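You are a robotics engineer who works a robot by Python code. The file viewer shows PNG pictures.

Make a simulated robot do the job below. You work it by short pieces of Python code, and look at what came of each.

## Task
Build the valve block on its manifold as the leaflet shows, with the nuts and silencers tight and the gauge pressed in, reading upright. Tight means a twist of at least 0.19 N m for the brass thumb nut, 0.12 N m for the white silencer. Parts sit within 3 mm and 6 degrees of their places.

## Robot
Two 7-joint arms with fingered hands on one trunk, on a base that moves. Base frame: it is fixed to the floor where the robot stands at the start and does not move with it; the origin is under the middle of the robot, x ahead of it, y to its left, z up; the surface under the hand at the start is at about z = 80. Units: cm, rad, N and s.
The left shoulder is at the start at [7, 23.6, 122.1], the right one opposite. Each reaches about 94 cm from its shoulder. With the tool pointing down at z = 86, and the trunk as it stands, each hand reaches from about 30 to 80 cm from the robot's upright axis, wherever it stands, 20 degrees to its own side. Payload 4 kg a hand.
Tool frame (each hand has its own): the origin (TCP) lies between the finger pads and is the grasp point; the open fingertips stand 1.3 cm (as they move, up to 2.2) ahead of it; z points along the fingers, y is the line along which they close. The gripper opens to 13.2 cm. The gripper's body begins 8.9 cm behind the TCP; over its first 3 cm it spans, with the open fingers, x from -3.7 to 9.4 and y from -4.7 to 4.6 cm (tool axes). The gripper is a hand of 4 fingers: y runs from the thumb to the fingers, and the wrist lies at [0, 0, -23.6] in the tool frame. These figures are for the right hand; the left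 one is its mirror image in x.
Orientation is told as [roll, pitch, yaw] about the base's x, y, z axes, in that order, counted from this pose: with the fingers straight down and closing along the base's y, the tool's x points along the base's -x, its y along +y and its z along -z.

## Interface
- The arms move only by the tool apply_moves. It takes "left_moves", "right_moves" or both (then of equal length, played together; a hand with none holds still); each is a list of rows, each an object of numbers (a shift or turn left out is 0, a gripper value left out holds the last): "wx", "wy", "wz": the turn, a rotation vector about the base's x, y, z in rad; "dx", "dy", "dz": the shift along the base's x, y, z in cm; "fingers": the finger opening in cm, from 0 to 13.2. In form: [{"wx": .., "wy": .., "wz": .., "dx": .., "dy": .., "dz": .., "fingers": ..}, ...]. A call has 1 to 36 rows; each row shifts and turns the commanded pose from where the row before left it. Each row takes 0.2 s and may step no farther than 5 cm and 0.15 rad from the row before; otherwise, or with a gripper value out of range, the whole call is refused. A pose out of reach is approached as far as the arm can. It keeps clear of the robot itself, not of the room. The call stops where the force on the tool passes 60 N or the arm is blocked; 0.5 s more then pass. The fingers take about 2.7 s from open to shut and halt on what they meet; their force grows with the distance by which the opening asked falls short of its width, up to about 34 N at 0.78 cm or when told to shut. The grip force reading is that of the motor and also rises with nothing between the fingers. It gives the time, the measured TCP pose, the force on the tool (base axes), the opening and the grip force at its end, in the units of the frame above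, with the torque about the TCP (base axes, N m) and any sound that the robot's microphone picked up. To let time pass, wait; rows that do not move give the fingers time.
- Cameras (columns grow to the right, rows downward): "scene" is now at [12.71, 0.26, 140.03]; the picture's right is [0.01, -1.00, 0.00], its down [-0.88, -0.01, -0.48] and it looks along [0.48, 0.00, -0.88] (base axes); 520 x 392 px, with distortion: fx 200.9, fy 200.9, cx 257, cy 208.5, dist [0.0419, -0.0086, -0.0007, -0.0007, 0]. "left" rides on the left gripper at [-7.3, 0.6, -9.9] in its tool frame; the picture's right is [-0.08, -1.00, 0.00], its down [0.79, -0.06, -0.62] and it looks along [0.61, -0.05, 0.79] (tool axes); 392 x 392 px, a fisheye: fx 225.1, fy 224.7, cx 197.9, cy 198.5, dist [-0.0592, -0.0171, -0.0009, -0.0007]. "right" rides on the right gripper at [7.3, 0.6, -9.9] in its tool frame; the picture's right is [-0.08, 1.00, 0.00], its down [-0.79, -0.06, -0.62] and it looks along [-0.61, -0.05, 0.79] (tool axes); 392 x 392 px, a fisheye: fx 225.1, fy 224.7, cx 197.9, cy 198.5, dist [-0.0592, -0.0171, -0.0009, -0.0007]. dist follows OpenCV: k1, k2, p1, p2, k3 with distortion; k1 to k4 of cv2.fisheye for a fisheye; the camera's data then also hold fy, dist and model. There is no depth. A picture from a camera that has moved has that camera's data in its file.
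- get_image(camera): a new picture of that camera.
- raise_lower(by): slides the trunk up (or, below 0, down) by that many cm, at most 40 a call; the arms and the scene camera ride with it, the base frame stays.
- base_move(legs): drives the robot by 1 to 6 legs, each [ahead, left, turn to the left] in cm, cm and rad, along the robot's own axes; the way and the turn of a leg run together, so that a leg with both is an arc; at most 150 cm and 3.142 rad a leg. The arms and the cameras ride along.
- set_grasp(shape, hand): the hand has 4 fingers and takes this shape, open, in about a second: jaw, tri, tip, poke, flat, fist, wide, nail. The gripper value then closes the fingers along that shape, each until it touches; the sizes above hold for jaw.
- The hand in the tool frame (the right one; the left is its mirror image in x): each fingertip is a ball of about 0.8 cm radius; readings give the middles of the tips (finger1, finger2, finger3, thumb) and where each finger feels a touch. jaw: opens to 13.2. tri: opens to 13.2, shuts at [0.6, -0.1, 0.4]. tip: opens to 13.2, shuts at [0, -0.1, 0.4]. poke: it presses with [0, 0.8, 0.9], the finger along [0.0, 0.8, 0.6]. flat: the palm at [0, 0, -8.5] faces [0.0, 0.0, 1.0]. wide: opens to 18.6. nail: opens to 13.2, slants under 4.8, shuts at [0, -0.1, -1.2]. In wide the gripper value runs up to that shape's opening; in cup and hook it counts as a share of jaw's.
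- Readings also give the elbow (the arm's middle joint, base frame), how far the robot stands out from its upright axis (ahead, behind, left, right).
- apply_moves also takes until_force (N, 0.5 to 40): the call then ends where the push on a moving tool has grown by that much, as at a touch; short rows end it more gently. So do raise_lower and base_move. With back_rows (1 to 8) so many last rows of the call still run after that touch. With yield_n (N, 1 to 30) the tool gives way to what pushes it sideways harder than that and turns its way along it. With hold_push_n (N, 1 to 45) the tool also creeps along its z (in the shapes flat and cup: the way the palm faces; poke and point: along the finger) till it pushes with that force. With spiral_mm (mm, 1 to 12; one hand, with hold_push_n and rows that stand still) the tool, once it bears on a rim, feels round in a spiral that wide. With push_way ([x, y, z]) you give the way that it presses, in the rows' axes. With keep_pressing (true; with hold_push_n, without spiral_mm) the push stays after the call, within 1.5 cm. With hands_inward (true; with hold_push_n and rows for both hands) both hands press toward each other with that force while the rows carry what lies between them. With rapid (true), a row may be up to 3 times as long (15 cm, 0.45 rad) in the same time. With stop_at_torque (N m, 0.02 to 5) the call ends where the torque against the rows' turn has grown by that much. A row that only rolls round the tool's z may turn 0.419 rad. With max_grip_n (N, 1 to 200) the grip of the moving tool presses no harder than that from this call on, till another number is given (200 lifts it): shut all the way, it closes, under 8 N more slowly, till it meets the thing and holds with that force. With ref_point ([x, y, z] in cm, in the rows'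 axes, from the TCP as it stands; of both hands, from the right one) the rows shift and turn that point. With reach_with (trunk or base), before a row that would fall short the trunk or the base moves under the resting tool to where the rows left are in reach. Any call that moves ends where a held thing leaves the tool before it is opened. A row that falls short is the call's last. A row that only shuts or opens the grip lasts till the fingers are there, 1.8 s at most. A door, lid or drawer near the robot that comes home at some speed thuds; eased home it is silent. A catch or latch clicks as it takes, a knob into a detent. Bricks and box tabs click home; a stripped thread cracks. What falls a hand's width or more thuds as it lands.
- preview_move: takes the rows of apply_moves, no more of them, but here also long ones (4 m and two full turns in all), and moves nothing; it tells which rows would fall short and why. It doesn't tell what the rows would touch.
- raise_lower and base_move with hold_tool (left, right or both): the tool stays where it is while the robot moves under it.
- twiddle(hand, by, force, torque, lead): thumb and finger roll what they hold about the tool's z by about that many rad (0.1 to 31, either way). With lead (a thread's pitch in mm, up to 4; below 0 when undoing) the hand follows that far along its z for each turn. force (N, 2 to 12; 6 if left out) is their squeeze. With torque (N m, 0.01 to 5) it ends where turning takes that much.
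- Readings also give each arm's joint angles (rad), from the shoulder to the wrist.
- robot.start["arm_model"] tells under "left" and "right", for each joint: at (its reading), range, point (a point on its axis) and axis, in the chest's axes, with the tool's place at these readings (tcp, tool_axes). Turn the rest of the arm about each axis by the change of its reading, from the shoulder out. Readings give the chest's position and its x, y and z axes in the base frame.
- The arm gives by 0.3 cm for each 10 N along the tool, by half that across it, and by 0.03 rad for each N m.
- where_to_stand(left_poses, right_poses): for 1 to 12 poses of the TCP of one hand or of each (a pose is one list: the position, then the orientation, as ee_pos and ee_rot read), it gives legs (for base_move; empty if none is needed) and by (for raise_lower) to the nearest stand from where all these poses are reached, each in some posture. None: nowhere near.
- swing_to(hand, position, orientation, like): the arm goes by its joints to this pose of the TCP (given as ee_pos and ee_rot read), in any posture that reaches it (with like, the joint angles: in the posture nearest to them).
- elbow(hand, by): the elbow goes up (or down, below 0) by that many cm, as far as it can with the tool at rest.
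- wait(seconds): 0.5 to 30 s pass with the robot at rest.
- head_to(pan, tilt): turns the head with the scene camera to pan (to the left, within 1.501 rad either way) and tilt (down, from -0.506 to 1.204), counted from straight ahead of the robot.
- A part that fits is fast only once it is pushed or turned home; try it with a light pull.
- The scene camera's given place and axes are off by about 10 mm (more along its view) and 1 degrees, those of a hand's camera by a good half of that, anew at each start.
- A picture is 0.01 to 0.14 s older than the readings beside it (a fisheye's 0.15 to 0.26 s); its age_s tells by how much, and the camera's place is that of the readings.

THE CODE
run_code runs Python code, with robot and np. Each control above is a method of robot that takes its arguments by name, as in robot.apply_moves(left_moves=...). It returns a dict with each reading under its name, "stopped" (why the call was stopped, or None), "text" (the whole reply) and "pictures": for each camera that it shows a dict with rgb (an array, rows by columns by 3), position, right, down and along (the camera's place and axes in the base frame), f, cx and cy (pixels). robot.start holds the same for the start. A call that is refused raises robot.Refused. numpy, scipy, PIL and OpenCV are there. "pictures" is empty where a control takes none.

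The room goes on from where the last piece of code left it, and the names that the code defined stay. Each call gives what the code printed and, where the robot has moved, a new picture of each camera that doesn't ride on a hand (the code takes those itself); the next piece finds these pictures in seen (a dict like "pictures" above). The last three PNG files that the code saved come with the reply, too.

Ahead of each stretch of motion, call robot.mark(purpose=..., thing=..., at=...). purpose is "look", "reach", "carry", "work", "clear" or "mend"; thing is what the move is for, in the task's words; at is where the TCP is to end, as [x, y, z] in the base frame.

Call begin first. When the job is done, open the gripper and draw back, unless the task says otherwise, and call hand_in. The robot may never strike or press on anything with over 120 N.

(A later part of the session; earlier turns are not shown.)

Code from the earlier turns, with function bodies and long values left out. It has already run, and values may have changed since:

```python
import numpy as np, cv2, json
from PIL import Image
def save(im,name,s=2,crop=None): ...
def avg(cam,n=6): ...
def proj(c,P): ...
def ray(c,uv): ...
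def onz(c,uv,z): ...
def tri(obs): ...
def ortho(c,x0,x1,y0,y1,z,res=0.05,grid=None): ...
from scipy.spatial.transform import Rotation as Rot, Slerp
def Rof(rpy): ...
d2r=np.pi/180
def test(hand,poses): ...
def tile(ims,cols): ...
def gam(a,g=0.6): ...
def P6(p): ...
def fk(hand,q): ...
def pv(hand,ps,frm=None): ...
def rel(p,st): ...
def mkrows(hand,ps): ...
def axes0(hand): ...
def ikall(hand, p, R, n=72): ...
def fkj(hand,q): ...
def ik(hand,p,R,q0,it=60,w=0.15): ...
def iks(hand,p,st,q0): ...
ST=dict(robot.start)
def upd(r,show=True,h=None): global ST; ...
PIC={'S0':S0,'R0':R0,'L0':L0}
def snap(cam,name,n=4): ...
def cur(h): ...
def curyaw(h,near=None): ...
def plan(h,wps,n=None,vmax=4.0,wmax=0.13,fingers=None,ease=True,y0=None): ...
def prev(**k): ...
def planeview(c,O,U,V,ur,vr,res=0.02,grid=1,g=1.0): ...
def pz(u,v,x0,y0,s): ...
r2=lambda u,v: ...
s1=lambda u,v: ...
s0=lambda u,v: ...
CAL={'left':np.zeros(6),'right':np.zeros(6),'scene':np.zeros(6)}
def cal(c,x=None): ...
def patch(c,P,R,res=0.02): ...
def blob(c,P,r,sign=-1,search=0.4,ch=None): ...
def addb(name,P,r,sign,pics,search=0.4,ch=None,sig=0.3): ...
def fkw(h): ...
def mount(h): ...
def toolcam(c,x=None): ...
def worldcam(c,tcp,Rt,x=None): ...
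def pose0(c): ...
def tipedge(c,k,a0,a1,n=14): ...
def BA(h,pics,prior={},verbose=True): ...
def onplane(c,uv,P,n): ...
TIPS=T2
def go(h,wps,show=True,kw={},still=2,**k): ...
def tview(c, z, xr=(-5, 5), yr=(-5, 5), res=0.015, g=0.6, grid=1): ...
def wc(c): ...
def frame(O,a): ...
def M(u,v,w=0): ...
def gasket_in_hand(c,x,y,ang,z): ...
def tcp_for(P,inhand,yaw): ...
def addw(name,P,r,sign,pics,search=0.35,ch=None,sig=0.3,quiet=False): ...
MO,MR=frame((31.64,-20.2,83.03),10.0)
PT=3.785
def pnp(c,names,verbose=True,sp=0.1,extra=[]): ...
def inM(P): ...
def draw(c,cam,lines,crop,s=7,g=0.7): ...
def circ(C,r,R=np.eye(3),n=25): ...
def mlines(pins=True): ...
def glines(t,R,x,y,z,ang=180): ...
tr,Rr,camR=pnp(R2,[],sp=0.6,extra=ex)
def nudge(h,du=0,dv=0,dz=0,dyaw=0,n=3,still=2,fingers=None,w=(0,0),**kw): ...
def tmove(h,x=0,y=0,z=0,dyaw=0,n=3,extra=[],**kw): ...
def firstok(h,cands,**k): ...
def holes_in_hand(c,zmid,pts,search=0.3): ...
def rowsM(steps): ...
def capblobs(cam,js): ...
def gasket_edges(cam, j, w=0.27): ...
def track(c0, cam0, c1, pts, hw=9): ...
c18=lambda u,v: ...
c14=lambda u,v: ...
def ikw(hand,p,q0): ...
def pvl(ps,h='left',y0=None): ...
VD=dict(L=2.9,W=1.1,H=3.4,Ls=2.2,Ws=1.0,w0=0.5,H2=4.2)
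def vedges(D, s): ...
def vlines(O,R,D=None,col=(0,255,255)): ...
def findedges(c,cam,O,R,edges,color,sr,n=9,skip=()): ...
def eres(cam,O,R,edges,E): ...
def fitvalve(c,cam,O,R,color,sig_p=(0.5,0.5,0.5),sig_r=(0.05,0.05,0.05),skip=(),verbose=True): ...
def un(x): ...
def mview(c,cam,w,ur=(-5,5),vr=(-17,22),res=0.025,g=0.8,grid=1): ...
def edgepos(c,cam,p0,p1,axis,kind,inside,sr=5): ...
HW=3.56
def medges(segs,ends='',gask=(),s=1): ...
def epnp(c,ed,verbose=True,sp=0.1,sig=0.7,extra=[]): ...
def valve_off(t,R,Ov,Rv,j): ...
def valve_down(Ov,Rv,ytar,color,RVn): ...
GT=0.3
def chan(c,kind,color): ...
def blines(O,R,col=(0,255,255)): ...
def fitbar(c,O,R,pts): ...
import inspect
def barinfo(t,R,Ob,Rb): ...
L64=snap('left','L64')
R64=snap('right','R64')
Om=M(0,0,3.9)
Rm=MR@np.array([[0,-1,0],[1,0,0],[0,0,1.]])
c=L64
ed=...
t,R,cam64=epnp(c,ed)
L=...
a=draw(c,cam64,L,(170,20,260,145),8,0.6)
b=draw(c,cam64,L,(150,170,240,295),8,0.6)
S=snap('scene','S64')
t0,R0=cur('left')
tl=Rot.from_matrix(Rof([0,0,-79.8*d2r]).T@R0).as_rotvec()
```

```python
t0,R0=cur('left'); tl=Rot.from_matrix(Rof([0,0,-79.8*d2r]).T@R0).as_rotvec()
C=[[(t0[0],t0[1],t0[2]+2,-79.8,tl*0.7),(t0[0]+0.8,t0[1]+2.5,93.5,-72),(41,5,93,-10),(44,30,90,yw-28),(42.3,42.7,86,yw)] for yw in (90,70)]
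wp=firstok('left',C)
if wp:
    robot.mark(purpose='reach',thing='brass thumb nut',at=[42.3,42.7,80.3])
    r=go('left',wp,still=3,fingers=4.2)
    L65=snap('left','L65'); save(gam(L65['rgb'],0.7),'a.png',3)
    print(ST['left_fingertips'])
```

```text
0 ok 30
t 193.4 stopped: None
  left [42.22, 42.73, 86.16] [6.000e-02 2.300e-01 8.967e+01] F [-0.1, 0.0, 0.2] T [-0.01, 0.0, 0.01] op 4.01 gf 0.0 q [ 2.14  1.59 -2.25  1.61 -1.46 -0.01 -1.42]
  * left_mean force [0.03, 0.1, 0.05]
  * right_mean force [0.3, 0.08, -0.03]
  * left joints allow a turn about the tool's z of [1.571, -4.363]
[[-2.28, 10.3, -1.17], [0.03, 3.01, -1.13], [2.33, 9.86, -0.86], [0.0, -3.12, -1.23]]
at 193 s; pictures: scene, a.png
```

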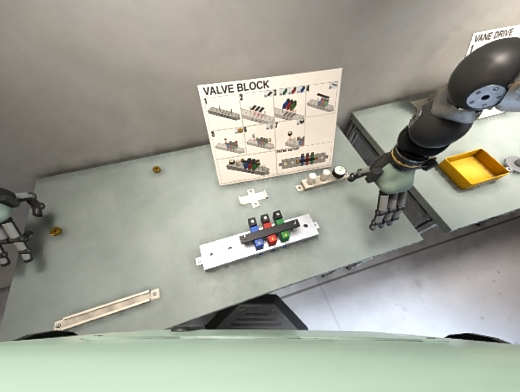

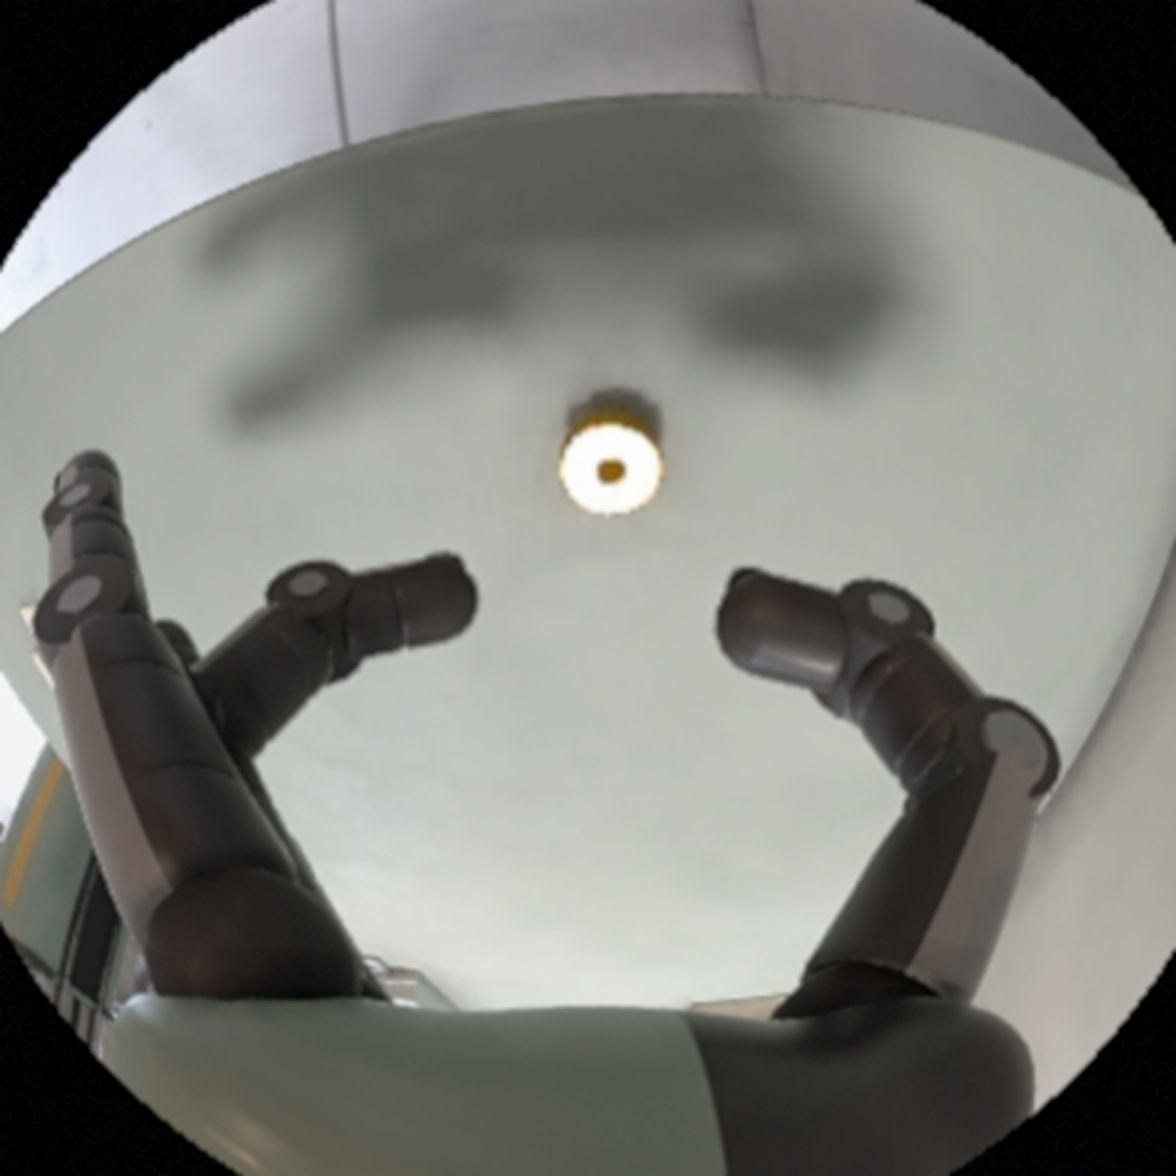

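```python
S65=snap('scene','S65',8)
a=cv2.resize(gam(L65['rgb'],0.7)[120:180,175:235],None,fx=13,fy=13,interpolation=cv2.INTER_CUBIC)
b=cv2.resize(gam(S65['rgb'],0.7)[219:245,43:69],None,fx=30,fy=30,interpolation=cv2.INTER_CUBIC)
Image.fromarray(np.hstack([a,b])).save('a.png')
cam=wc(L65)
for z in (80.8,81,81.3,81.6): print(z,onz(cam,np.array([[610.5/3-1/3,469/3-1/3]]),z))
print([k for k in PIC])
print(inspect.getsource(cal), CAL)
sc=cal(S65)
for z in (80.8,81,81.3,81.6): print(z,onz(sc,np.array([[56,231.]]),z))
```

```text
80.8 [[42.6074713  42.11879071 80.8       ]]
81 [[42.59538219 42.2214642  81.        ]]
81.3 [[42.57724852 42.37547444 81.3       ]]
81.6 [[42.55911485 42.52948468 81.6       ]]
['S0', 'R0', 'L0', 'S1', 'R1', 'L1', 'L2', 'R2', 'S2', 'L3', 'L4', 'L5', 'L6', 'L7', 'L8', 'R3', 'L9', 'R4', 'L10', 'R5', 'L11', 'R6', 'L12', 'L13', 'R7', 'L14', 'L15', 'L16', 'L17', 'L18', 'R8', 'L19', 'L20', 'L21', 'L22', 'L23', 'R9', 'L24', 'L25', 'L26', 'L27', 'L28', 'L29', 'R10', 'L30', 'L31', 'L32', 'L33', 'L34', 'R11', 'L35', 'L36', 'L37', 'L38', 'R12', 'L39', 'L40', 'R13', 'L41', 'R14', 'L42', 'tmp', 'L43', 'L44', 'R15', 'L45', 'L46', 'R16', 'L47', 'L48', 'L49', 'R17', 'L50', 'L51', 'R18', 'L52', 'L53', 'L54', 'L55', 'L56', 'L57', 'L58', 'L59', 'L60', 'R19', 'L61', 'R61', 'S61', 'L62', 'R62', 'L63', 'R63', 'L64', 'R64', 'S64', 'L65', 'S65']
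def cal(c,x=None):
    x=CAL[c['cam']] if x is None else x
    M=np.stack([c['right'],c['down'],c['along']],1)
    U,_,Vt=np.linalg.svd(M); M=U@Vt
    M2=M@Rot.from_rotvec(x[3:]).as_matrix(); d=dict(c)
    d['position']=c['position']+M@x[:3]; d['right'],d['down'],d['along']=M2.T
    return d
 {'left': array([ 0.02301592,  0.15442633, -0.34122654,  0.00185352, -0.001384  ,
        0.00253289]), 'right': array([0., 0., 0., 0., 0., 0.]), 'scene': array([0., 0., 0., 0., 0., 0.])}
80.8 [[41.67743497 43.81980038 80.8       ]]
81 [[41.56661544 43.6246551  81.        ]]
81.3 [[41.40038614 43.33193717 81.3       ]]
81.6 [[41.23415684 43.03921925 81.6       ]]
at 193 s; pictures: a.png
```

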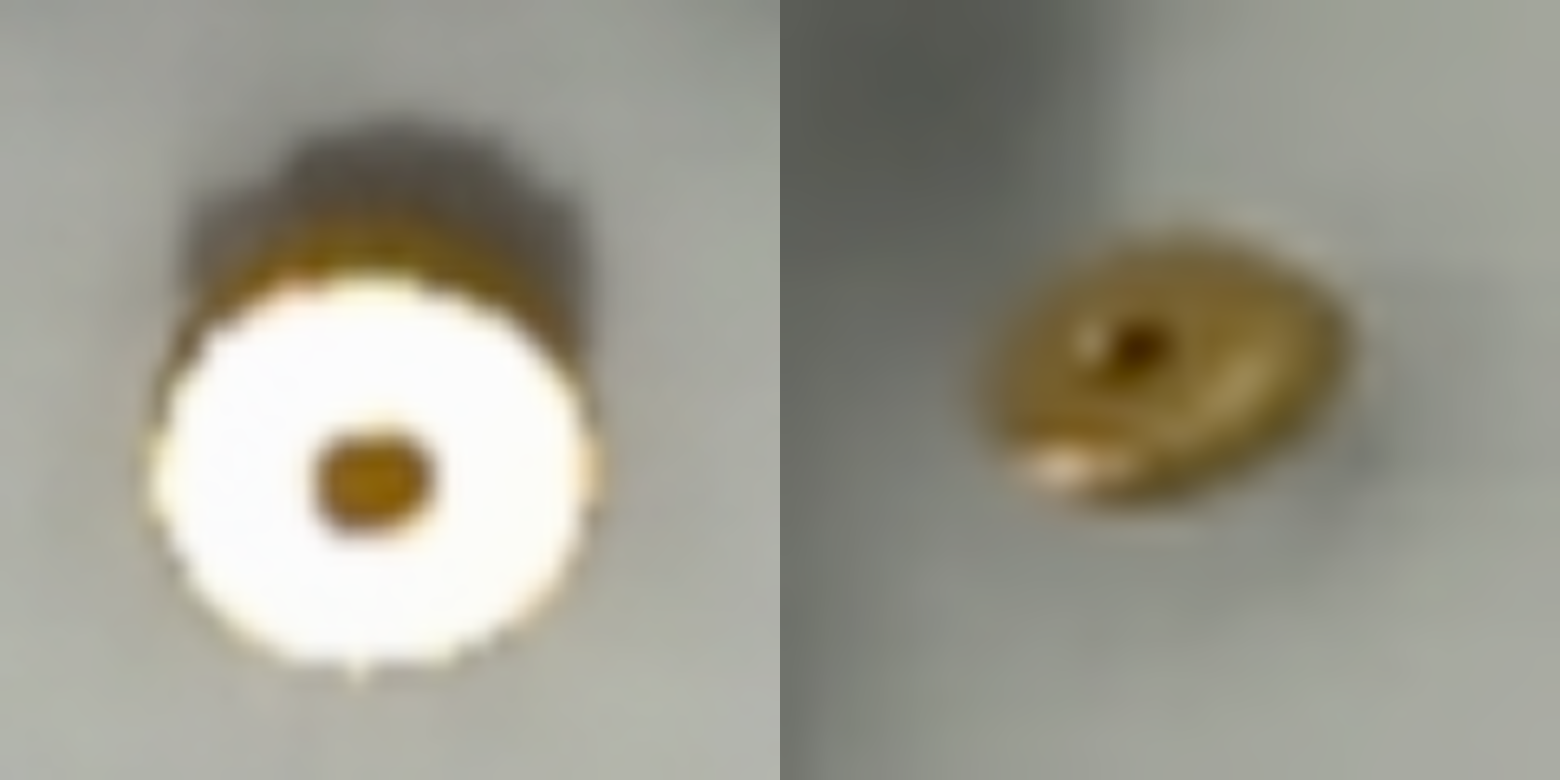

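```python
out=[]
for nm,P in (('A',np.array([42.58,42.3,80.7])),('B',np.array([63.4,16.0,80.7]))):
    Ls=[]
    for k,c in PIC.items():
        if c.get('cam')!='left' or 'tcp' not in c: continue
        cam=wc(c); d=P-cam['position']; D=np.linalg.norm(d)
        if d@cam['along']/D<0.62: continue
        uv=proj(cam,P)[0]
        if not(15<uv[0]<377 and 15<uv[1]<330): continue
        p=c['rgb'][int(uv[1])-4:int(uv[1])+5,int(uv[0])-4:int(uv[0])+5].astype(float).mean((0,1))
        if p[0]-p[2]<15 and k!='L65': continue
        Ls.append((D,k,uv,np.degrees(np.arcsin(-d[2]/D))))
    Ls.sort(key=lambda x:x[0])
    for D,k,uv,el in Ls[:8]:
        print(nm,k,round(D,1),uv.round(1),round(el))
        c=PIC[k]; cam=wc(c); d=(P-cam['position'])/D; U=np.cross(d,[0,0,1]); U/=np.linalg.norm(U); V=np.cross(d,U)
        a=planeview(dict(cam,rgb=c['rgb']),P,U,V,(-2.5,2.5),(-2.5,2.5),0.0135,0,0.6); cv2.putText(a,nm+k+' el%d'%el,(5,15),0,0.5,(255,0,0),1); out.append(a)
while len(out)%4: out.append(np.zeros_like(out[0]))
Image.fromarray(np.vstack([np.hstack(out[i:i+4]) for i in range(0,len(out),4)])).save('a.png')
```

```text
A L16 12.1 [323.  134.9] 53
A L15 12.4 [321.8 132. ] 54
A L17 13.3 [309.1 126.4] 57
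A L14 13.4 [307.7 122.2] 58
A L65 17.6 [203.  153.4] 63
A L43 21.9 [158.  262.9] 35
A tmp 21.9 [157.8 263.1] 35
A L42 24.4 [155.2 230.8] 42
B L27 13.0 [346.9 131.9] 48
B L26 13.3 [344.2 129.2] 49
B L25 14.2 [337.6 120.5] 52
B L28 14.8 [328.7 117.5] 54
B L47 20.3 [54.5 76.8] 54
B L24 20.6 [273.7 108.3] 67
B L36 31.3 [215. 309.] 23
B L37 32.4 [214.3 292.4] 28
at 193 s; pictures: a.png
```

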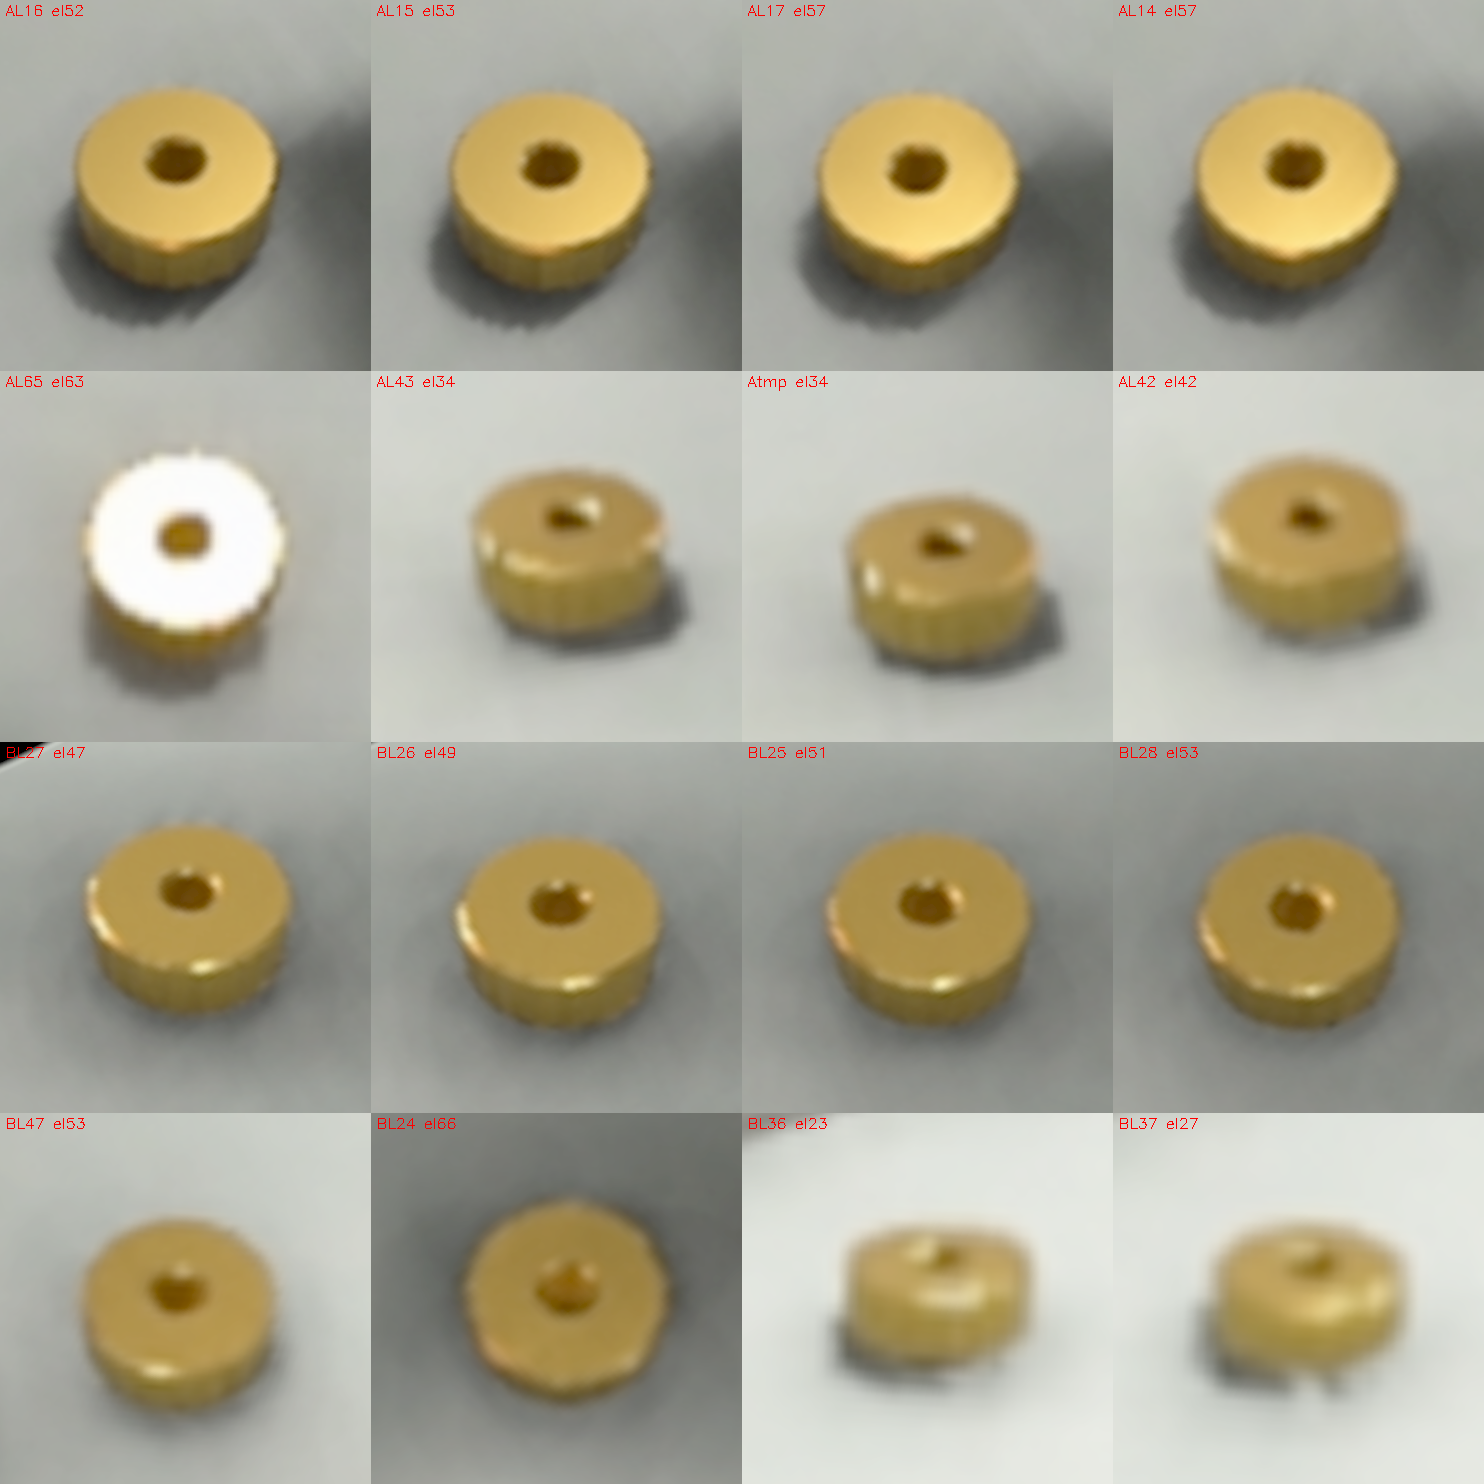

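```python
def backp(k,P,px):
    cam=wc(PIC[k]); d=P-cam['position']; d/=np.linalg.norm(d); U=np.cross(d,[0,0,1]); U/=np.linalg.norm(U); V=np.cross(d,U)
    Q=P+U*(px[0]%371*0.0135-2.5)+V*(px[1]%371*0.0135-2.5); return cam,proj(cam,Q)[0]
PA=np.array([42.58,42.3,80.7]); PB=np.array([63.4,16.0,80.7])
oA=[backp(k,PA,p) for k,p in [('L16',(176,160)),('L15',(550,164)),('L17',(918,168)),('L14',(1296,165)),('L65',(185,536)),('L43',(572,515)),('L42',(1308,515))]]
oB=[backp(k,PB,p) for k,p in [('L27',(189,890)),('L26',(560,903)),('L25',(930,902)),('L28',(1300,907)),('L47',(178,1290)),('L24',(567,1288)),('L36',(938,1254)),('L37',(1310,1260))]]
NA,e=tri(oA); print(NA,e); NB,e=tri(oB); print(NB,e)
def nutlines(T,R=np.eye(3),r=1.3,h=1.0,col=(0,255,255)): return [(circ(T,r,R),col),(circ(T,0.33,R),col),(circ(T-R[:,2]*h,r,R),col)]
ims=[]
for k,T in (('L43',NA),('L16',NA),('L36',NB),('L27',NB)):
    c=PIC[k]; cam=wc(c); uv=proj(cam,T)[0].astype(int); w=20 if k in('L43','L36') else 32
    ims.append(cv2.resize(draw(c,cam,nutlines(T)+[(circ([T[0],T[1],80],0.7),(255,0,0))],(uv[0]-w,uv[1]-w,uv[0]+w,uv[1]+w),18),(700,700)))
Image.fromarray(np.vstack([np.hstack(ims[:2]),np.hstack(ims[2:])])).save('a.png')
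```

```text
[42.55292792 42.44889488 81.37859816] [array([-0.5,  0.3]), array([0.5, 0.3]), array([0.2, 1. ]), array([ 0.5, -0.8]), array([-0.2, -1.2]), array([0.6, 0.4]), array([-0.1, -0.2])]
[63.34127627 15.8611349  81.3292877 ] [array([-2.3, -2. ]), array([-0.1, -0.2]), array([-0.7, -0.4]), array([-0.2,  0.2]), array([-1.6,  0.1]), array([0.4, 0.1]), array([-0.,  0.]), array([0.1, 0.4])]
at 193 s; pictures: a.png
```

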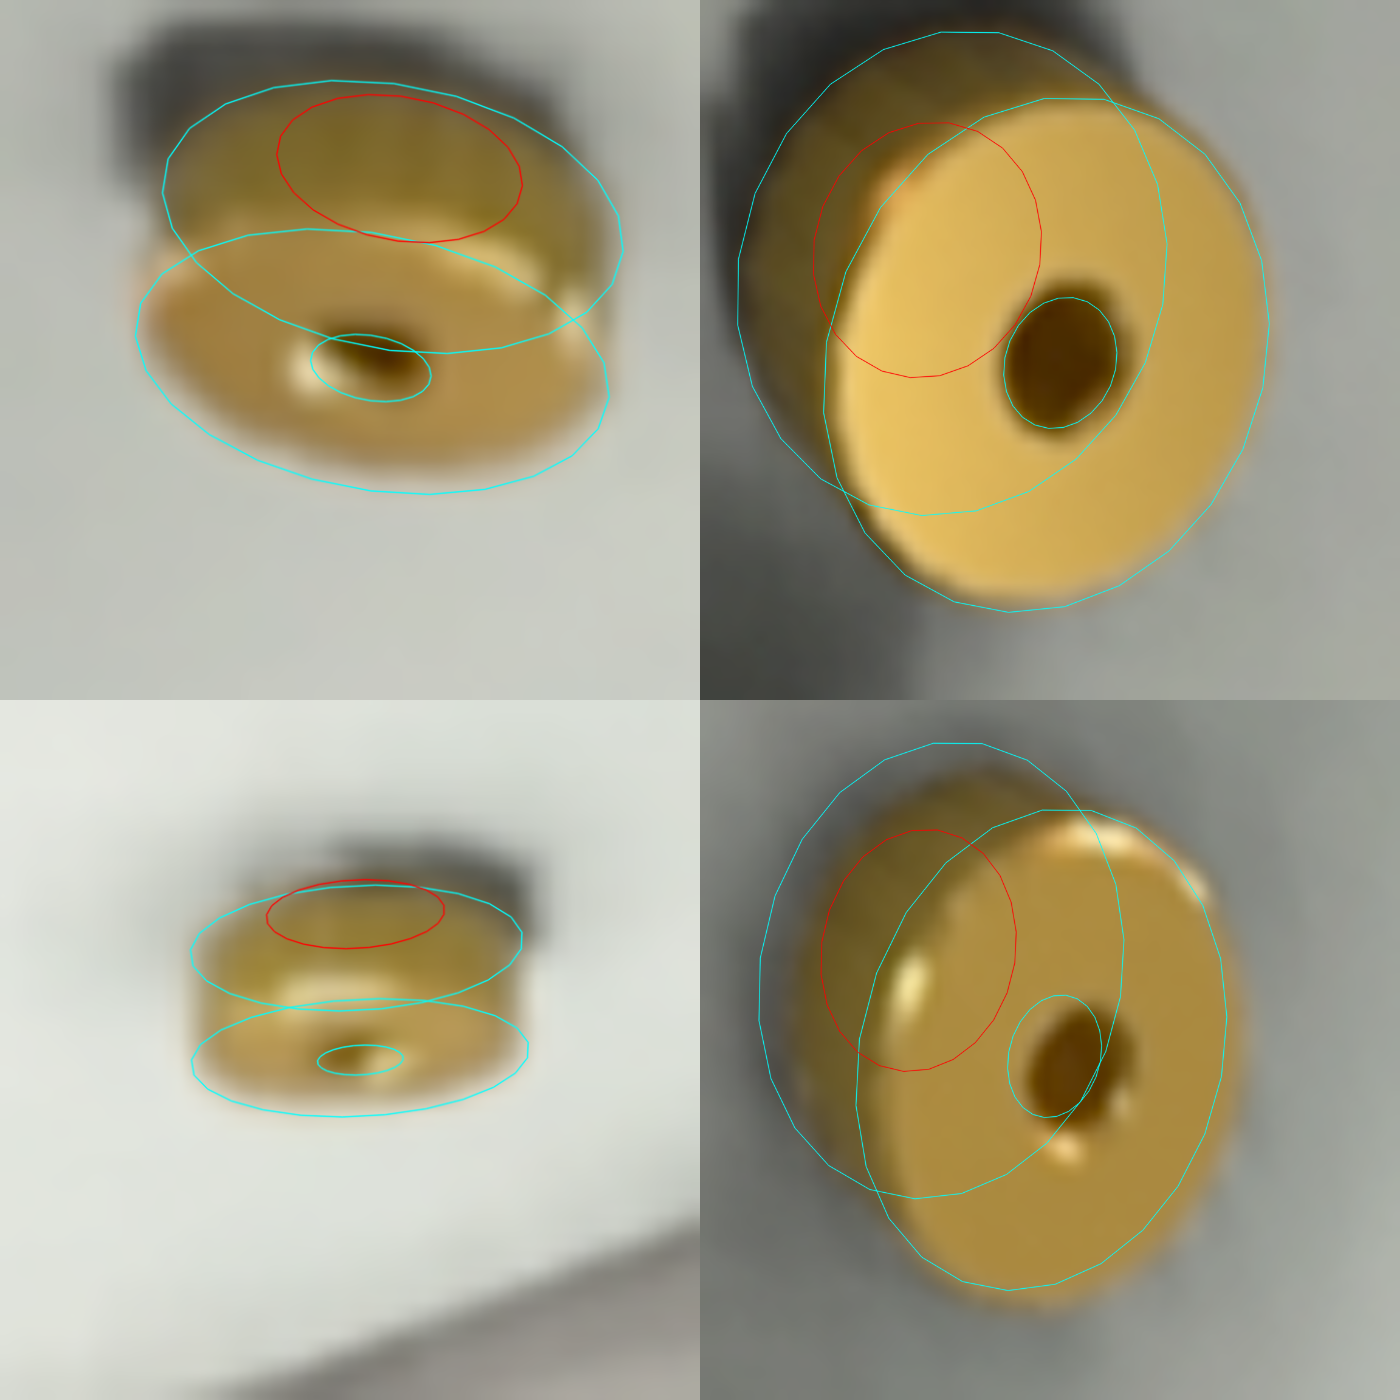

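```python
for k,c in PIC.items():
    if c.get('cam')=='left' and 'tips' in c: print(k,c['tcp'][2],c['tips'].round(2).tolist())
print(TIPS if len(str(TIPS))<1500 else str(TIPS)[:1500])
```

```text
L0 106.54 [[-2.23, 7.43, 0.51], [-0.01, 7.47, 0.5], [2.27, 7.35, 0.46], [0.0, -7.62, 0.35]]
L1 106.54 [[-2.18, 10.0, -1.02], [-0.01, 7.47, 0.5], [2.28, 10.02, -0.96], [0.0, -7.62, 0.35]]
L2 86.59 [[-2.26, 10.23, -1.16], [0.0, 2.49, -1.08], [2.37, 10.18, -1.18], [-0.02, -2.64, -1.2]]
L3 83.97 [[-2.26, 10.23, -1.16], [-0.03, 3.87, -0.06], [2.37, 10.18, -1.18], [0.01, -4.07, -0.28]]
L4 81.12 [[-2.31, 10.04, -1.13], [0.07, 2.19, -1.08], [2.21, 10.07, -1.02], [0.04, -2.54, -1.15]]
L5 79.73 [[-2.31, 10.04, -1.13], [0.07, 2.19, -1.08], [2.21, 10.07, -1.02], [0.01, -2.41, -1.26]]
L6 79.71 [[-2.26, 9.83, -0.83], [0.04, 1.38, -1.06], [2.32, 9.78, -0.8], [-0.01, -1.97, -1.3]]
L7 82.85 [[-2.28, 9.15, -0.3], [0.04, 1.38, -1.06], [2.34, 8.91, -0.14], [0.08, -1.94, -1.16]]
L8 91.21 [[-2.28, 9.15, -0.3], [0.04, 1.38, -1.06], [2.34, 8.91, -0.14], [0.08, -1.94, -1.16]]
L9 85.89 [[-2.28, 9.15, -0.3], [0.04, 1.38, -1.06], [2.34, 8.91, -0.14], [0.08, -1.94, -1.16]]
L10 84.79 [[-2.28, 9.15, -0.3], [-0.05, 1.48, -0.99], [2.34, 8.91, -0.14], [0.01, -1.86, -1.19]]
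L11 84.25 [[-2.28, 9.15, -0.3], [0.0, 1.41, -1.12], [2.34, 8.91, -0.14], [0.01, -1.86, -1.19]]
L12 83.47 [[-2.28, 9.15, -0.3], [0.0, 1.41, -1.12], [2.34, 8.91, -0.14], [0.07, -1.86, -1.15]]
L13 91.99 [[-2.36, 10.3, -1.19], [0.02, 2.09, -0.97], [2.24, 10.31, -1.21], [0.04, -2.29, -1.15]]
L14 81.75 [[-2.36, 10.3, -1.19], [-0.04, 3.56, -0.59], [2.24, 10.31, -1.21], [-0.02, -3.74, -0.58]]
L15 80.44 [[-2.36, 10.3, -1.19], [-0.04, 3.56, -0.59], [2.24, 10.31, -1.21], [0.04, -3.83, -0.66]]
L16 80.08 [[-2.26, 9.84, -0.87], [0.01, 3.19, -1.02], [2.26, 10.02, -0.93], [0.03, -3.59, -0.94]]
L17 81.63 [[-2.26, 8.08, 0.3], [-0.02, 3.13, -0.99], [2.29, 8.71, 0.0], [0.0, -3.43, -1.03]]
L18 86.22 [[-2.29, 8.0, 0.35], [-0.02, 3.13, -0.99], [2.29, 8.71, 0.0], [0.0, -3.43, -1.03]]
L19 84.93 [[-2.29, 8.0, 0.35], [-0.02, 3.13, -0.99], [2.29, 8.71, 0.0], [0.0, -3.43, -1.03]]
L20 84.54 [[-2.29, 8.0, 0.35], [0.05, 3.28, -1.02], [2.29, 8.71, 0.0], [0.0, -3.43, -1.03]]
L21 84.48 [[-2.29, 8.0, 0.35], [0.06, 3.22, -1.08], [2.29, 8.71, 0.0], [0.0, -3.43, -1.03]]
L22 83.17 [[-2.29, 8.0, 0.35], [0.06, 3.22, -1.08], [2.29, 8.71, 0.0], [0.0, -3.43, -1.03]]
L23 91.61 [[-2.27, 10.21, -1.15], [0.01, 3.74, -0.53], [2.24, 9.73, -0.84], [-0.04, -3.78, -0.64]]
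L24 89.37 [[-2.29, 10.31, -1.18], [0.01, 3.74, -0.53], [2.34, 10.15, -1.21], [-0.04, -3.78, -0.64]]
L25 81.59 [[-2.29, 10.31, -1.18], [0.01, 3.74, -0.53], [2.34, 10.15, -1.21], [-0.04, -3.78, -0.64]]
L26 80.48 [[-2.29, 10.31, -1.18], [0.01, 3.74, -0.53], [2.34, 10.15, -1.21], [-0.06, -3.78, -0.74]]
L27 80.14 [[-2.37, 9.9, -0.93], [-0.01, 3.21, -0.82], [2.26, 9.88, -0.94], [-0.02, -3.55, -0.89]]
L28 82.46 [[-2.28, 7.9, 0.36], [0.05, 3.13, -1.06], [2.29, 7.77, 0.29], [0.07, -3.58, -0.97]]
L29 86.02 [[-2.31, 7.86, 0.44], [0.05, 3.13, -1.06], [2.29, 7.77, 0.29], [0.07, -3.58, -0.97]]
L30 84.75 [[-2.31, 7.86, 0.44], [0.05, 3.13, -1.06], [2.29, 7.77, 0.29], [0.07, -3.58, -0.97]]
L31 84.49 [[-2.31, 7.86, 0.44], [0.05, 3.13, -1.06], [2.29, 7.77, 0.29], [-0.02, -3.4, -1.05]]
L32 84.21 [[-2.31, 7.86, 0.44], [0.05, 3.13, -1.06], [2.29, 7.77, 0.29], [-0.02, -3.4, -1.05]]
L33 83.19 [[-2.31, 7.86, 0.44], [0.05, 3.13, -1.06], [2.29, 7.77, 0.29], [-0.02, -3.4, -1.05]]
L34 91.54 [[-2.29, 10.3, -1.18], [0.0, 3.65, -0.4], [2.23, 10.15, -1.18], [0.07, -3.83, -0.6]]
L35 86.9 [[-2.31, 9.87, -0.89], [0.02, 5.59, 0.46], [2.29, 9.79, -0.77], [0.0, -5.93, 0.41]]
L36 82.89 [[-2.3, 10.17, -1.32], [-0.06, 5.35, 0.47], [2.26, 10.2, -1.24], [-0.09, -5.55, 0.44]]
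L37 85.58 [[-2.37, 7.86, 0.28], [0.01, 4.49, 0.48], [2.29, 8.79, -0.06], [-0.03, -4.74, 0.31]]
L38 88.26 [[-2.35, 7.78, 0.43], [0.03, 4.59, 0.53], [2.29, 8.79, -0.06], [-0.03, -4.74, 0.31]]
L39 86.46 [[-2.35, 7.78, 0.43], [0.03, 4.59, 0.53], [2.29, 8.79, -0.06], [-0.03, -4.74, 0.31]]
L40 86.41 [[-2.35, 7.78, 0.43], [0.03, 4.59, 0.53], [2.29, 8.79, -0.06], [-0.03, -4.74, 0.31]]
L41 91.74 [[-2.28, 10.22, -1.25], [-0.02, 5.57, 0.51], [2.28, 10.23, -1.14], [0.06, -5.81, 0.38]]
L42 86.95 [[-2.28, 10.22, -1.25], [-0.02, 5.57, 0.51], [2.28, 10.23, -1.14], [0.06, -5.81, 0.38]]
tmp 82.94 [[-2.28, 10.14, -1.11], [-0.01, 5.38, 0.64], [2.33, 10.07, -1.23], [0.0, -5.57, 0.39]]
L43 82.99 [[-2.29, 8.48, 0.03], [0.0, 4.67, 0.5], [2.31, 8.47, 0.12], [0.01, -4.86, 0.39]]
L44 88.13 [[-2.31, 7.87, 0.36], [0.0, 4.67, 0.5], [2.31, 8.47, 0.12], [0.03, -4.73, 0.42]]
L45 86.4 [[-2.31, 7.87, 0.36], [0.0, 4.67, 0.5], [2.31, 8.47, 0.12], [0.03, -4.73, 0.42]]
L46 91.93 [[-2.32, 10.25, -1.19], [0.06, 5.6, 0.57], [2.31, 9.98, -0.92], [-0.06, -5.83, 0.4]]
L47 86.94 [[-2.32, 10.32, -1.32], [0.06, 5.6, 0.57], [2.31, 9.98, -0.92], [-0.06, -5.83, 0.4]]
L48 82.97 [[-2.2, 8.75, 0.01], [-0.01, 4.43, 0.56], [2.25, 8.69, -0.16], [-0.02, -4.85, 0.4]]
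L49 88.27 [[-2.37, 8.84, -0.06], [-0.01, 4.43, 0.56], [2.32, 7.89, 0.31], [-0.02, -4.85, 0.4]]
L50 86.41 [[-2.37, 8.84, -0.06], [-0.01, 4.43, 0.56], [2.32, 7.89, 0.31], [-0.02, -4.85, 0.4]]
L51 92.28 [[-2.25, 7.81, 0.48], [-0.04, 7.32, 0.57], [2.33, 7.41, 0.73], [0.04, -7.37, 0.47]]
L52 84.19 [[-2.32, 2.91, 0.48], [0.01, 3.08, 0.56], [2.3, 3.09, 0.45], [-0.06, -3.18, 0.3]]
L53 81.7 [[-2.34, 1.64, 0.55], [-0.04, 1.74, 0.48], [2.31, 1.66, 0.48], [-0.04, -1.15, 0.04]]
L54 81.65 [[-2.25, 2.64, 0.53], [-0.02, 2.64, 0.48], [2.32, 2.61, 0.49], [0.02, -2.78, 0.4]]
L55 81.53 [[-2.35, 1.57, 0.62], [0.03, 1.7, 0.45], [2.26, 1.57, 0.6], [-0.02, -1.75, 0.34]]
L56 83.45 [[-2.24, 1.22, 0.57], [0.05, 1.17, 0.55], [2.31, 1.21, 0.43], [-0.08, -1.34, 0.31]]
L57 81.83 [[-2.3, 9.97, -0.98], [-0.02, 2.44, -1.14], [2.27, 10.11, -1.13], [0.02, -2.64, -1.17]]
L58 79.58 [[-2.34, 9.59, -0.61], [0.01, 1.49, -1.2], [2.31, 9.51, -0.69], [-0.04, -1.97, -1.31]]
L59 81.51 [[-2.29, 8.75, -0.15], [0.01, 1.49, -1.2], [2.31, 8.45, 0.22], [-0.04, -1.97, -1.31]]
L60 90.48 [[-2.27, 8.45, 0.14], [-0.04, 1.5, -1.12], [2.31, 8.45, 0.22], [-0.05, -1.86, -1.34]]
L61 90.48 [[-2.27, 8.45, 0.14], [-0.04, 1.5, -1.12], [2.31, 8.45, 0.22], [-0.05, -1.86, -1.34]]
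L62 90.25 [[-2.27, 8.45, 0.14], [-0.04, 1.5, -1.12], [2.31, 8.45, 0.22], [-0.05, -1.86, -1.34]]
L63 88.39 [[-2.27, 8.45, 0.14], [-0.04, 1.5, -1.12], [2.31, 8.45, 0.22], [-0.05, -1.86, -1.34]]
L64 88.11 [[-2.28, 10.3, -1.17], [-0.03, 2.26, -1.13], [2.3, 9.81, -0.77], [0.01, -2.48, -1.31]]
L65 86.16 [[-2.28, 10.3, -1.17], [0.03, 3.01, -1.13], [2.33, 9.86, -0.86], [0.0, -3.12, -1.23]]
[('L0', 0, array([[ 87.3262868 , 148.70331363],
       [ 87.49638622, 146.07553798],
       [ 87.565424  , 143.25398986],
       [ 86.82471485, 140.48693522],
       [ 85.10514759, 138.20481992],
       [ 83.0920237 , 136.19169603],
       [ 80.5599084 , 134.90514148],
       [ 77.87184369, 134.20126593],
       [ 75.15184637, 134.1943805 ],
       [ 72.59352999, 134.97055682],
       [ 70.41723961, 136.36095755],
       [ 68.7517009 , 138.14797494],
       [ 66.82715159, 138.71565325],
       [ 65.24469557, 139.9453138 ]])), ('L0', 3, array([[320.47650417, 183.6690243 ],
       [318.23796985, 181.93474053],
       [315.54127569, 180.99881036],
       [312.65356853, 180.851452  ],
       [309.71679483, 181.22582349],
       [306.97645431, 182.39374734],
       [304.4662748 , 184.02978103],
       [302.34260359, 186.15345224],
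       [300.79317244, 188.71363174],
       [300.00849236, 191.57498234],
       [299.36123612, 194.3754756 ],
       [299.81163293, 197.22845313],
       [300.34604387, 199.90778247],
       [300.76024646, 202.6083078 ]])), ('L1', 1, array([[ 91.21367797, 187.73847978],
       [ 92.02364386, 185.56649086],
       [ 92.66171262, 183.36362195],
       [ 93.13799133, 181.09497936],
       [ 93.44143225, 178.72304677],
       [ 93.15547902, 176.32572591],
       [ 92.567603  , 173.93235558],
       [ 91.33238109, 171.79288847],
       [ 89.62571984, 170.01781531],
       [ 87.44021277, 168.88061738],
       [ 85.32161647, 167.894697  ],
       [ 83.05338564
at 193 s; pictures: none, as the robot has not moved
```

```python
t,R=pose0(L65); T=onz(wc(L65),np.array([pz(374,480,175,120,13)]),81.35)[0]; print(t,T)
t0,_=cur('left'); tgt=t0+(T-t); 
r=go('left',[(tgt[0],tgt[1],82.6,90),(tgt[0],tgt[1],80.3,90)],n=6,still=3)
L66=snap('left','L66')
def nuttool(c,zt,box=(170,160,240,240),s=11):
    tc=toolcam(c); return draw(c,tc,nutlines(np.array(zt),np.diag([1,-1,-1.]),r=1.28),box,s,0.7)
t,R=pose0(L66); Tn=R.T@(np.array([T[0],T[1],81.35])-t); print(Tn)
Image.fromarray(nuttool(L66,Tn,(130,150,280,250),9)).save('a.png'); print(ST['left_fingertips'])
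```

```text
[42.18600391 42.72563726 86.21765922] [42.58801602 42.36244939 81.35      ]
t 195.3 stopped: None
  left [42.36, 42.22, 80.41] [ 0.11 -0.34 90.24] F [-0.4, 0.4, -0.5] T [0.0, -0.05, -0.03] op 4.01 gf 0.0 q [ 1.99  1.54 -2.33  1.59 -1.24  0.   -1.38]
  * left_mean force [0.17, 0.09, -0.15]
  * right_mean force [0.18, -0.38, 0.05]
  * left joints allow a turn about the tool's z of [1.571, -4.363]
[-0.1406386  -0.21060888 -0.96881227]
[[-2.28, 10.3, -1.17], [0.03, 3.01, -1.13], [2.33, 9.86, -0.86], [0.0, -3.12, -1.23]]
at 195 s; pictures: scene, a.png
```

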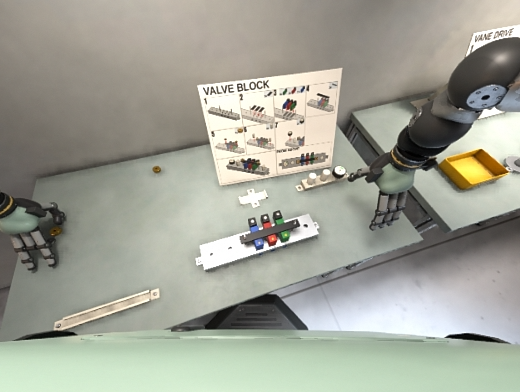

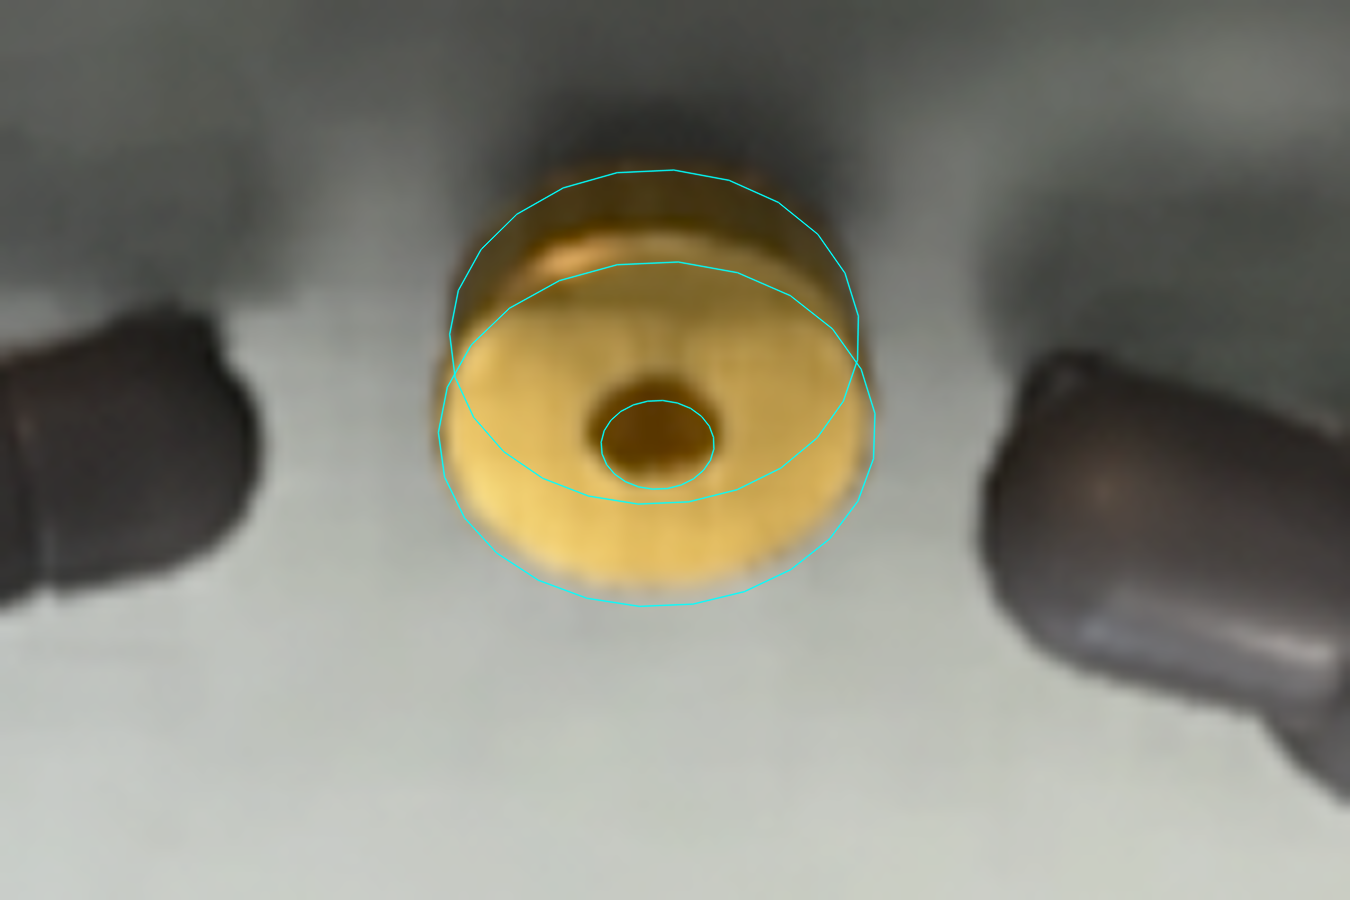

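```python
R=cur('left')[1]; d=R[:,0]*(-0.26)+R[:,1]*(-0.2)
rows=[dict(dx=float(d[0]),dy=float(d[1]),dz=-0.25),dict(dz=-0.25),dict(dz=-0.2),dict(dz=-0.15),dict(dz=-0.15)]
r=upd(robot.apply_moves(left_moves=rows,until_force=3),True,'left')
L67=snap('left','L67')
t,R=pose0(L67); Tn=R.T@(np.array([T[0],T[1],81.35])-t); print(Tn)
Image.fromarray(nuttool(L67,[0,0.03,-1.62],(130,150,280,250),9)).save('a.png'); print(ST['left_fingertips'])
```

```text
t 196.9 stopped: stopped in row 5 (left hand): the force on the tool changed by as much as was asked; the commanded pose now lies on the row's line, as far along as the tool got
  left [42.72, 42.56, 79.7] [ 0.23 -0.34 90.24] F [-0.6, 1.0, 2.1] T [-0.03, -0.01, 0.01] op 4.16 gf 0.1 q [ 1.96  1.52 -2.33  1.57 -1.2   0.02 -1.38]
  * left_touch [None, [0.07, 2.46, -0.26], None, [-0.02, -3.03, -0.25]]
  * left joints allow a turn about the tool's z of [1.571, -4.363]
  * stopped in row 5 (left hand) the force on the tool changed by as much as was asked; the commanded pose now lies on the row's line, as far along as the tool got
[ 0.17791037  0.1376911  -1.70298608]
[[-2.28, 10.3, -1.17], [0.03, 3.01, -1.13], [2.38, 10.22, -1.3], [0.02, -3.13, -1.2]]
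at 197 s; pictures: scene, a.png
```

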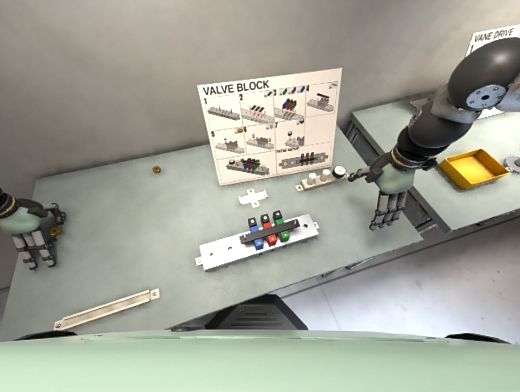

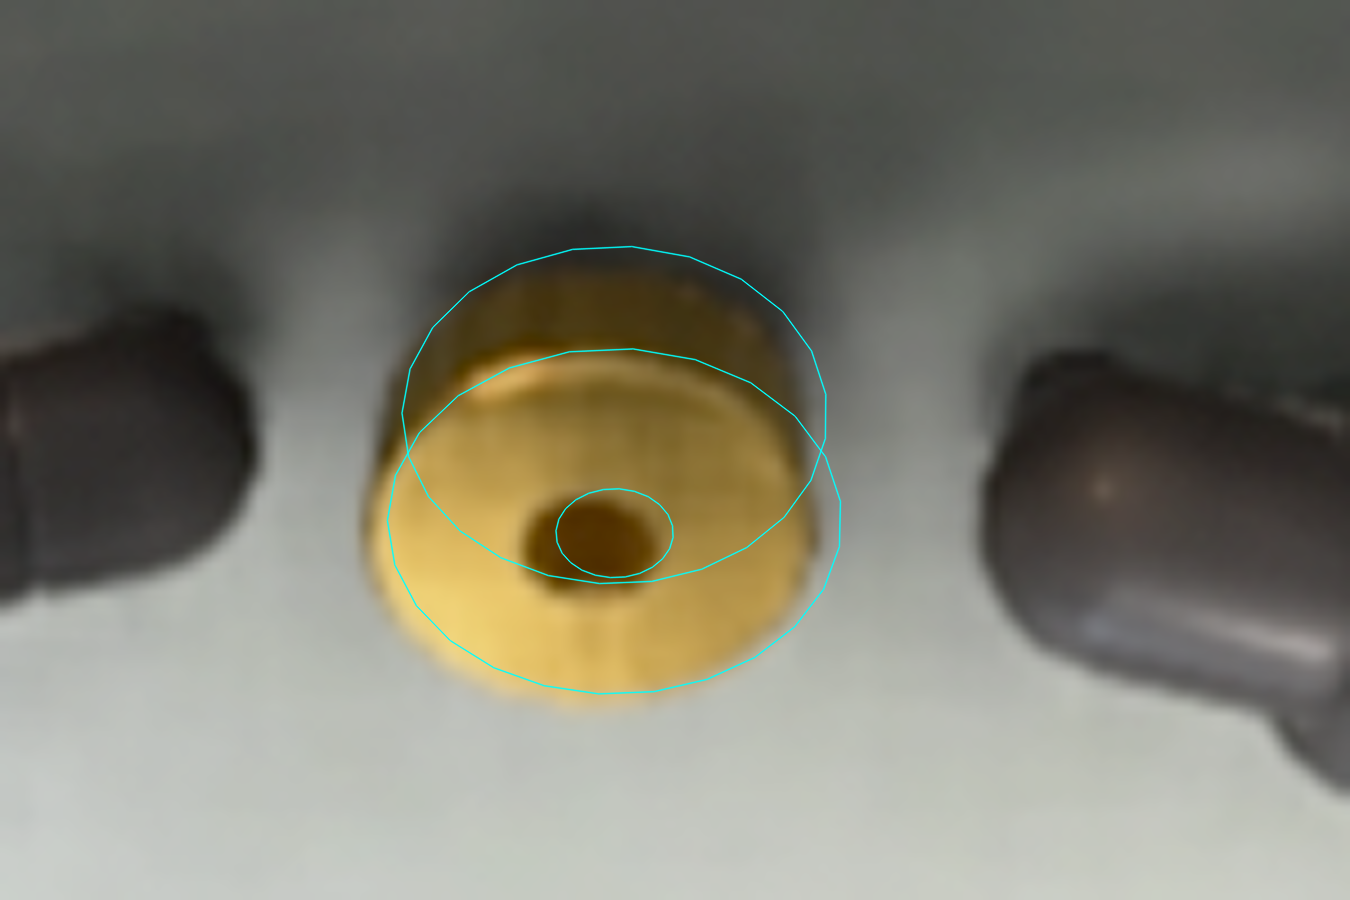

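```python
r=upd(robot.apply_moves(left_moves=[{'fingers':0.0}]+[{'dx':0.0}]*2,max_grip_n=6,hold_push_n=2.5),True,'left')
print(ST['left_fingertips'])
L68=snap('left','L68')
a=nuttool(L68,[0,0.03,-1.62],(150,160,260,245),7)
if r.get('left_touch') and 1.8<ST['left_opening']<2.8:
    robot.mark(purpose='carry',thing='brass thumb nut',at=[float(x) for x in M(0,-7.2,6)])
    r=upd(robot.apply_moves(left_moves=[{'dz':0.5},{'dz':0.8},{'dz':0.8}]+[{'dx':0.0}]*2),True,'left'); print(ST['left_fingertips'])
L69=snap('left','L69')
b=nuttool(L69,[0,0.03,-1.62],(150,160,260,245),7)
Image.fromarray(np.hstack([a,b])).save('a.png')
```

```text
t 198.1 stopped: None
  left [42.74, 42.6, 79.67] [ 0.11 -0.34 90.24] F [0.9, 0.6, 2.5] T [-0.01, -0.05, 0.03] op 2.38 gf 0.1 q [ 1.96  1.52 -2.33  1.57 -1.2   0.02 -1.38]
  * left_mean force [0.3, -0.12, 1.96]
  * left_touch [None, [0.01, 1.48, -0.67], None, [0.0, -2.08, -0.52]]
  * right_mean force [0.07, 0.1, -0.08]
  * left joints allow a turn about the tool's z of [1.571, -4.363]
[[-2.28, 10.3, -1.17], [-0.06, 1.64, -1.05], [2.25, 10.09, -1.08], [0.04, -2.26, -1.34]]
t 199.3 stopped: None
  left [42.66, 42.6, 81.78] [ 0.23 -0.34 90.24] F [0.2, -0.9, -0.7] T [0.01, -0.01, 0.02] op 1.9 gf 6.0 q [ 2.    1.54 -2.29  1.58 -1.28  0.   -1.39]
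  * left_mean force [-0.21, 0.1, -0.46]
  * left_touch [None, [-0.09, 1.14, -1.14], None, [0.05, -1.48, -1.27]]
  * right_mean force [-0.13, -0.15, 0.19]
  * left joints allow a turn about the tool's z of [1.571, -4.363]
[[-2.33, 8.23, 0.03], [0.06, 1.58, -1.12], [2.25, 8.34, 0.15], [0.05, -2.2, -1.34]]
at 199 s; pictures: scene, a.png
```

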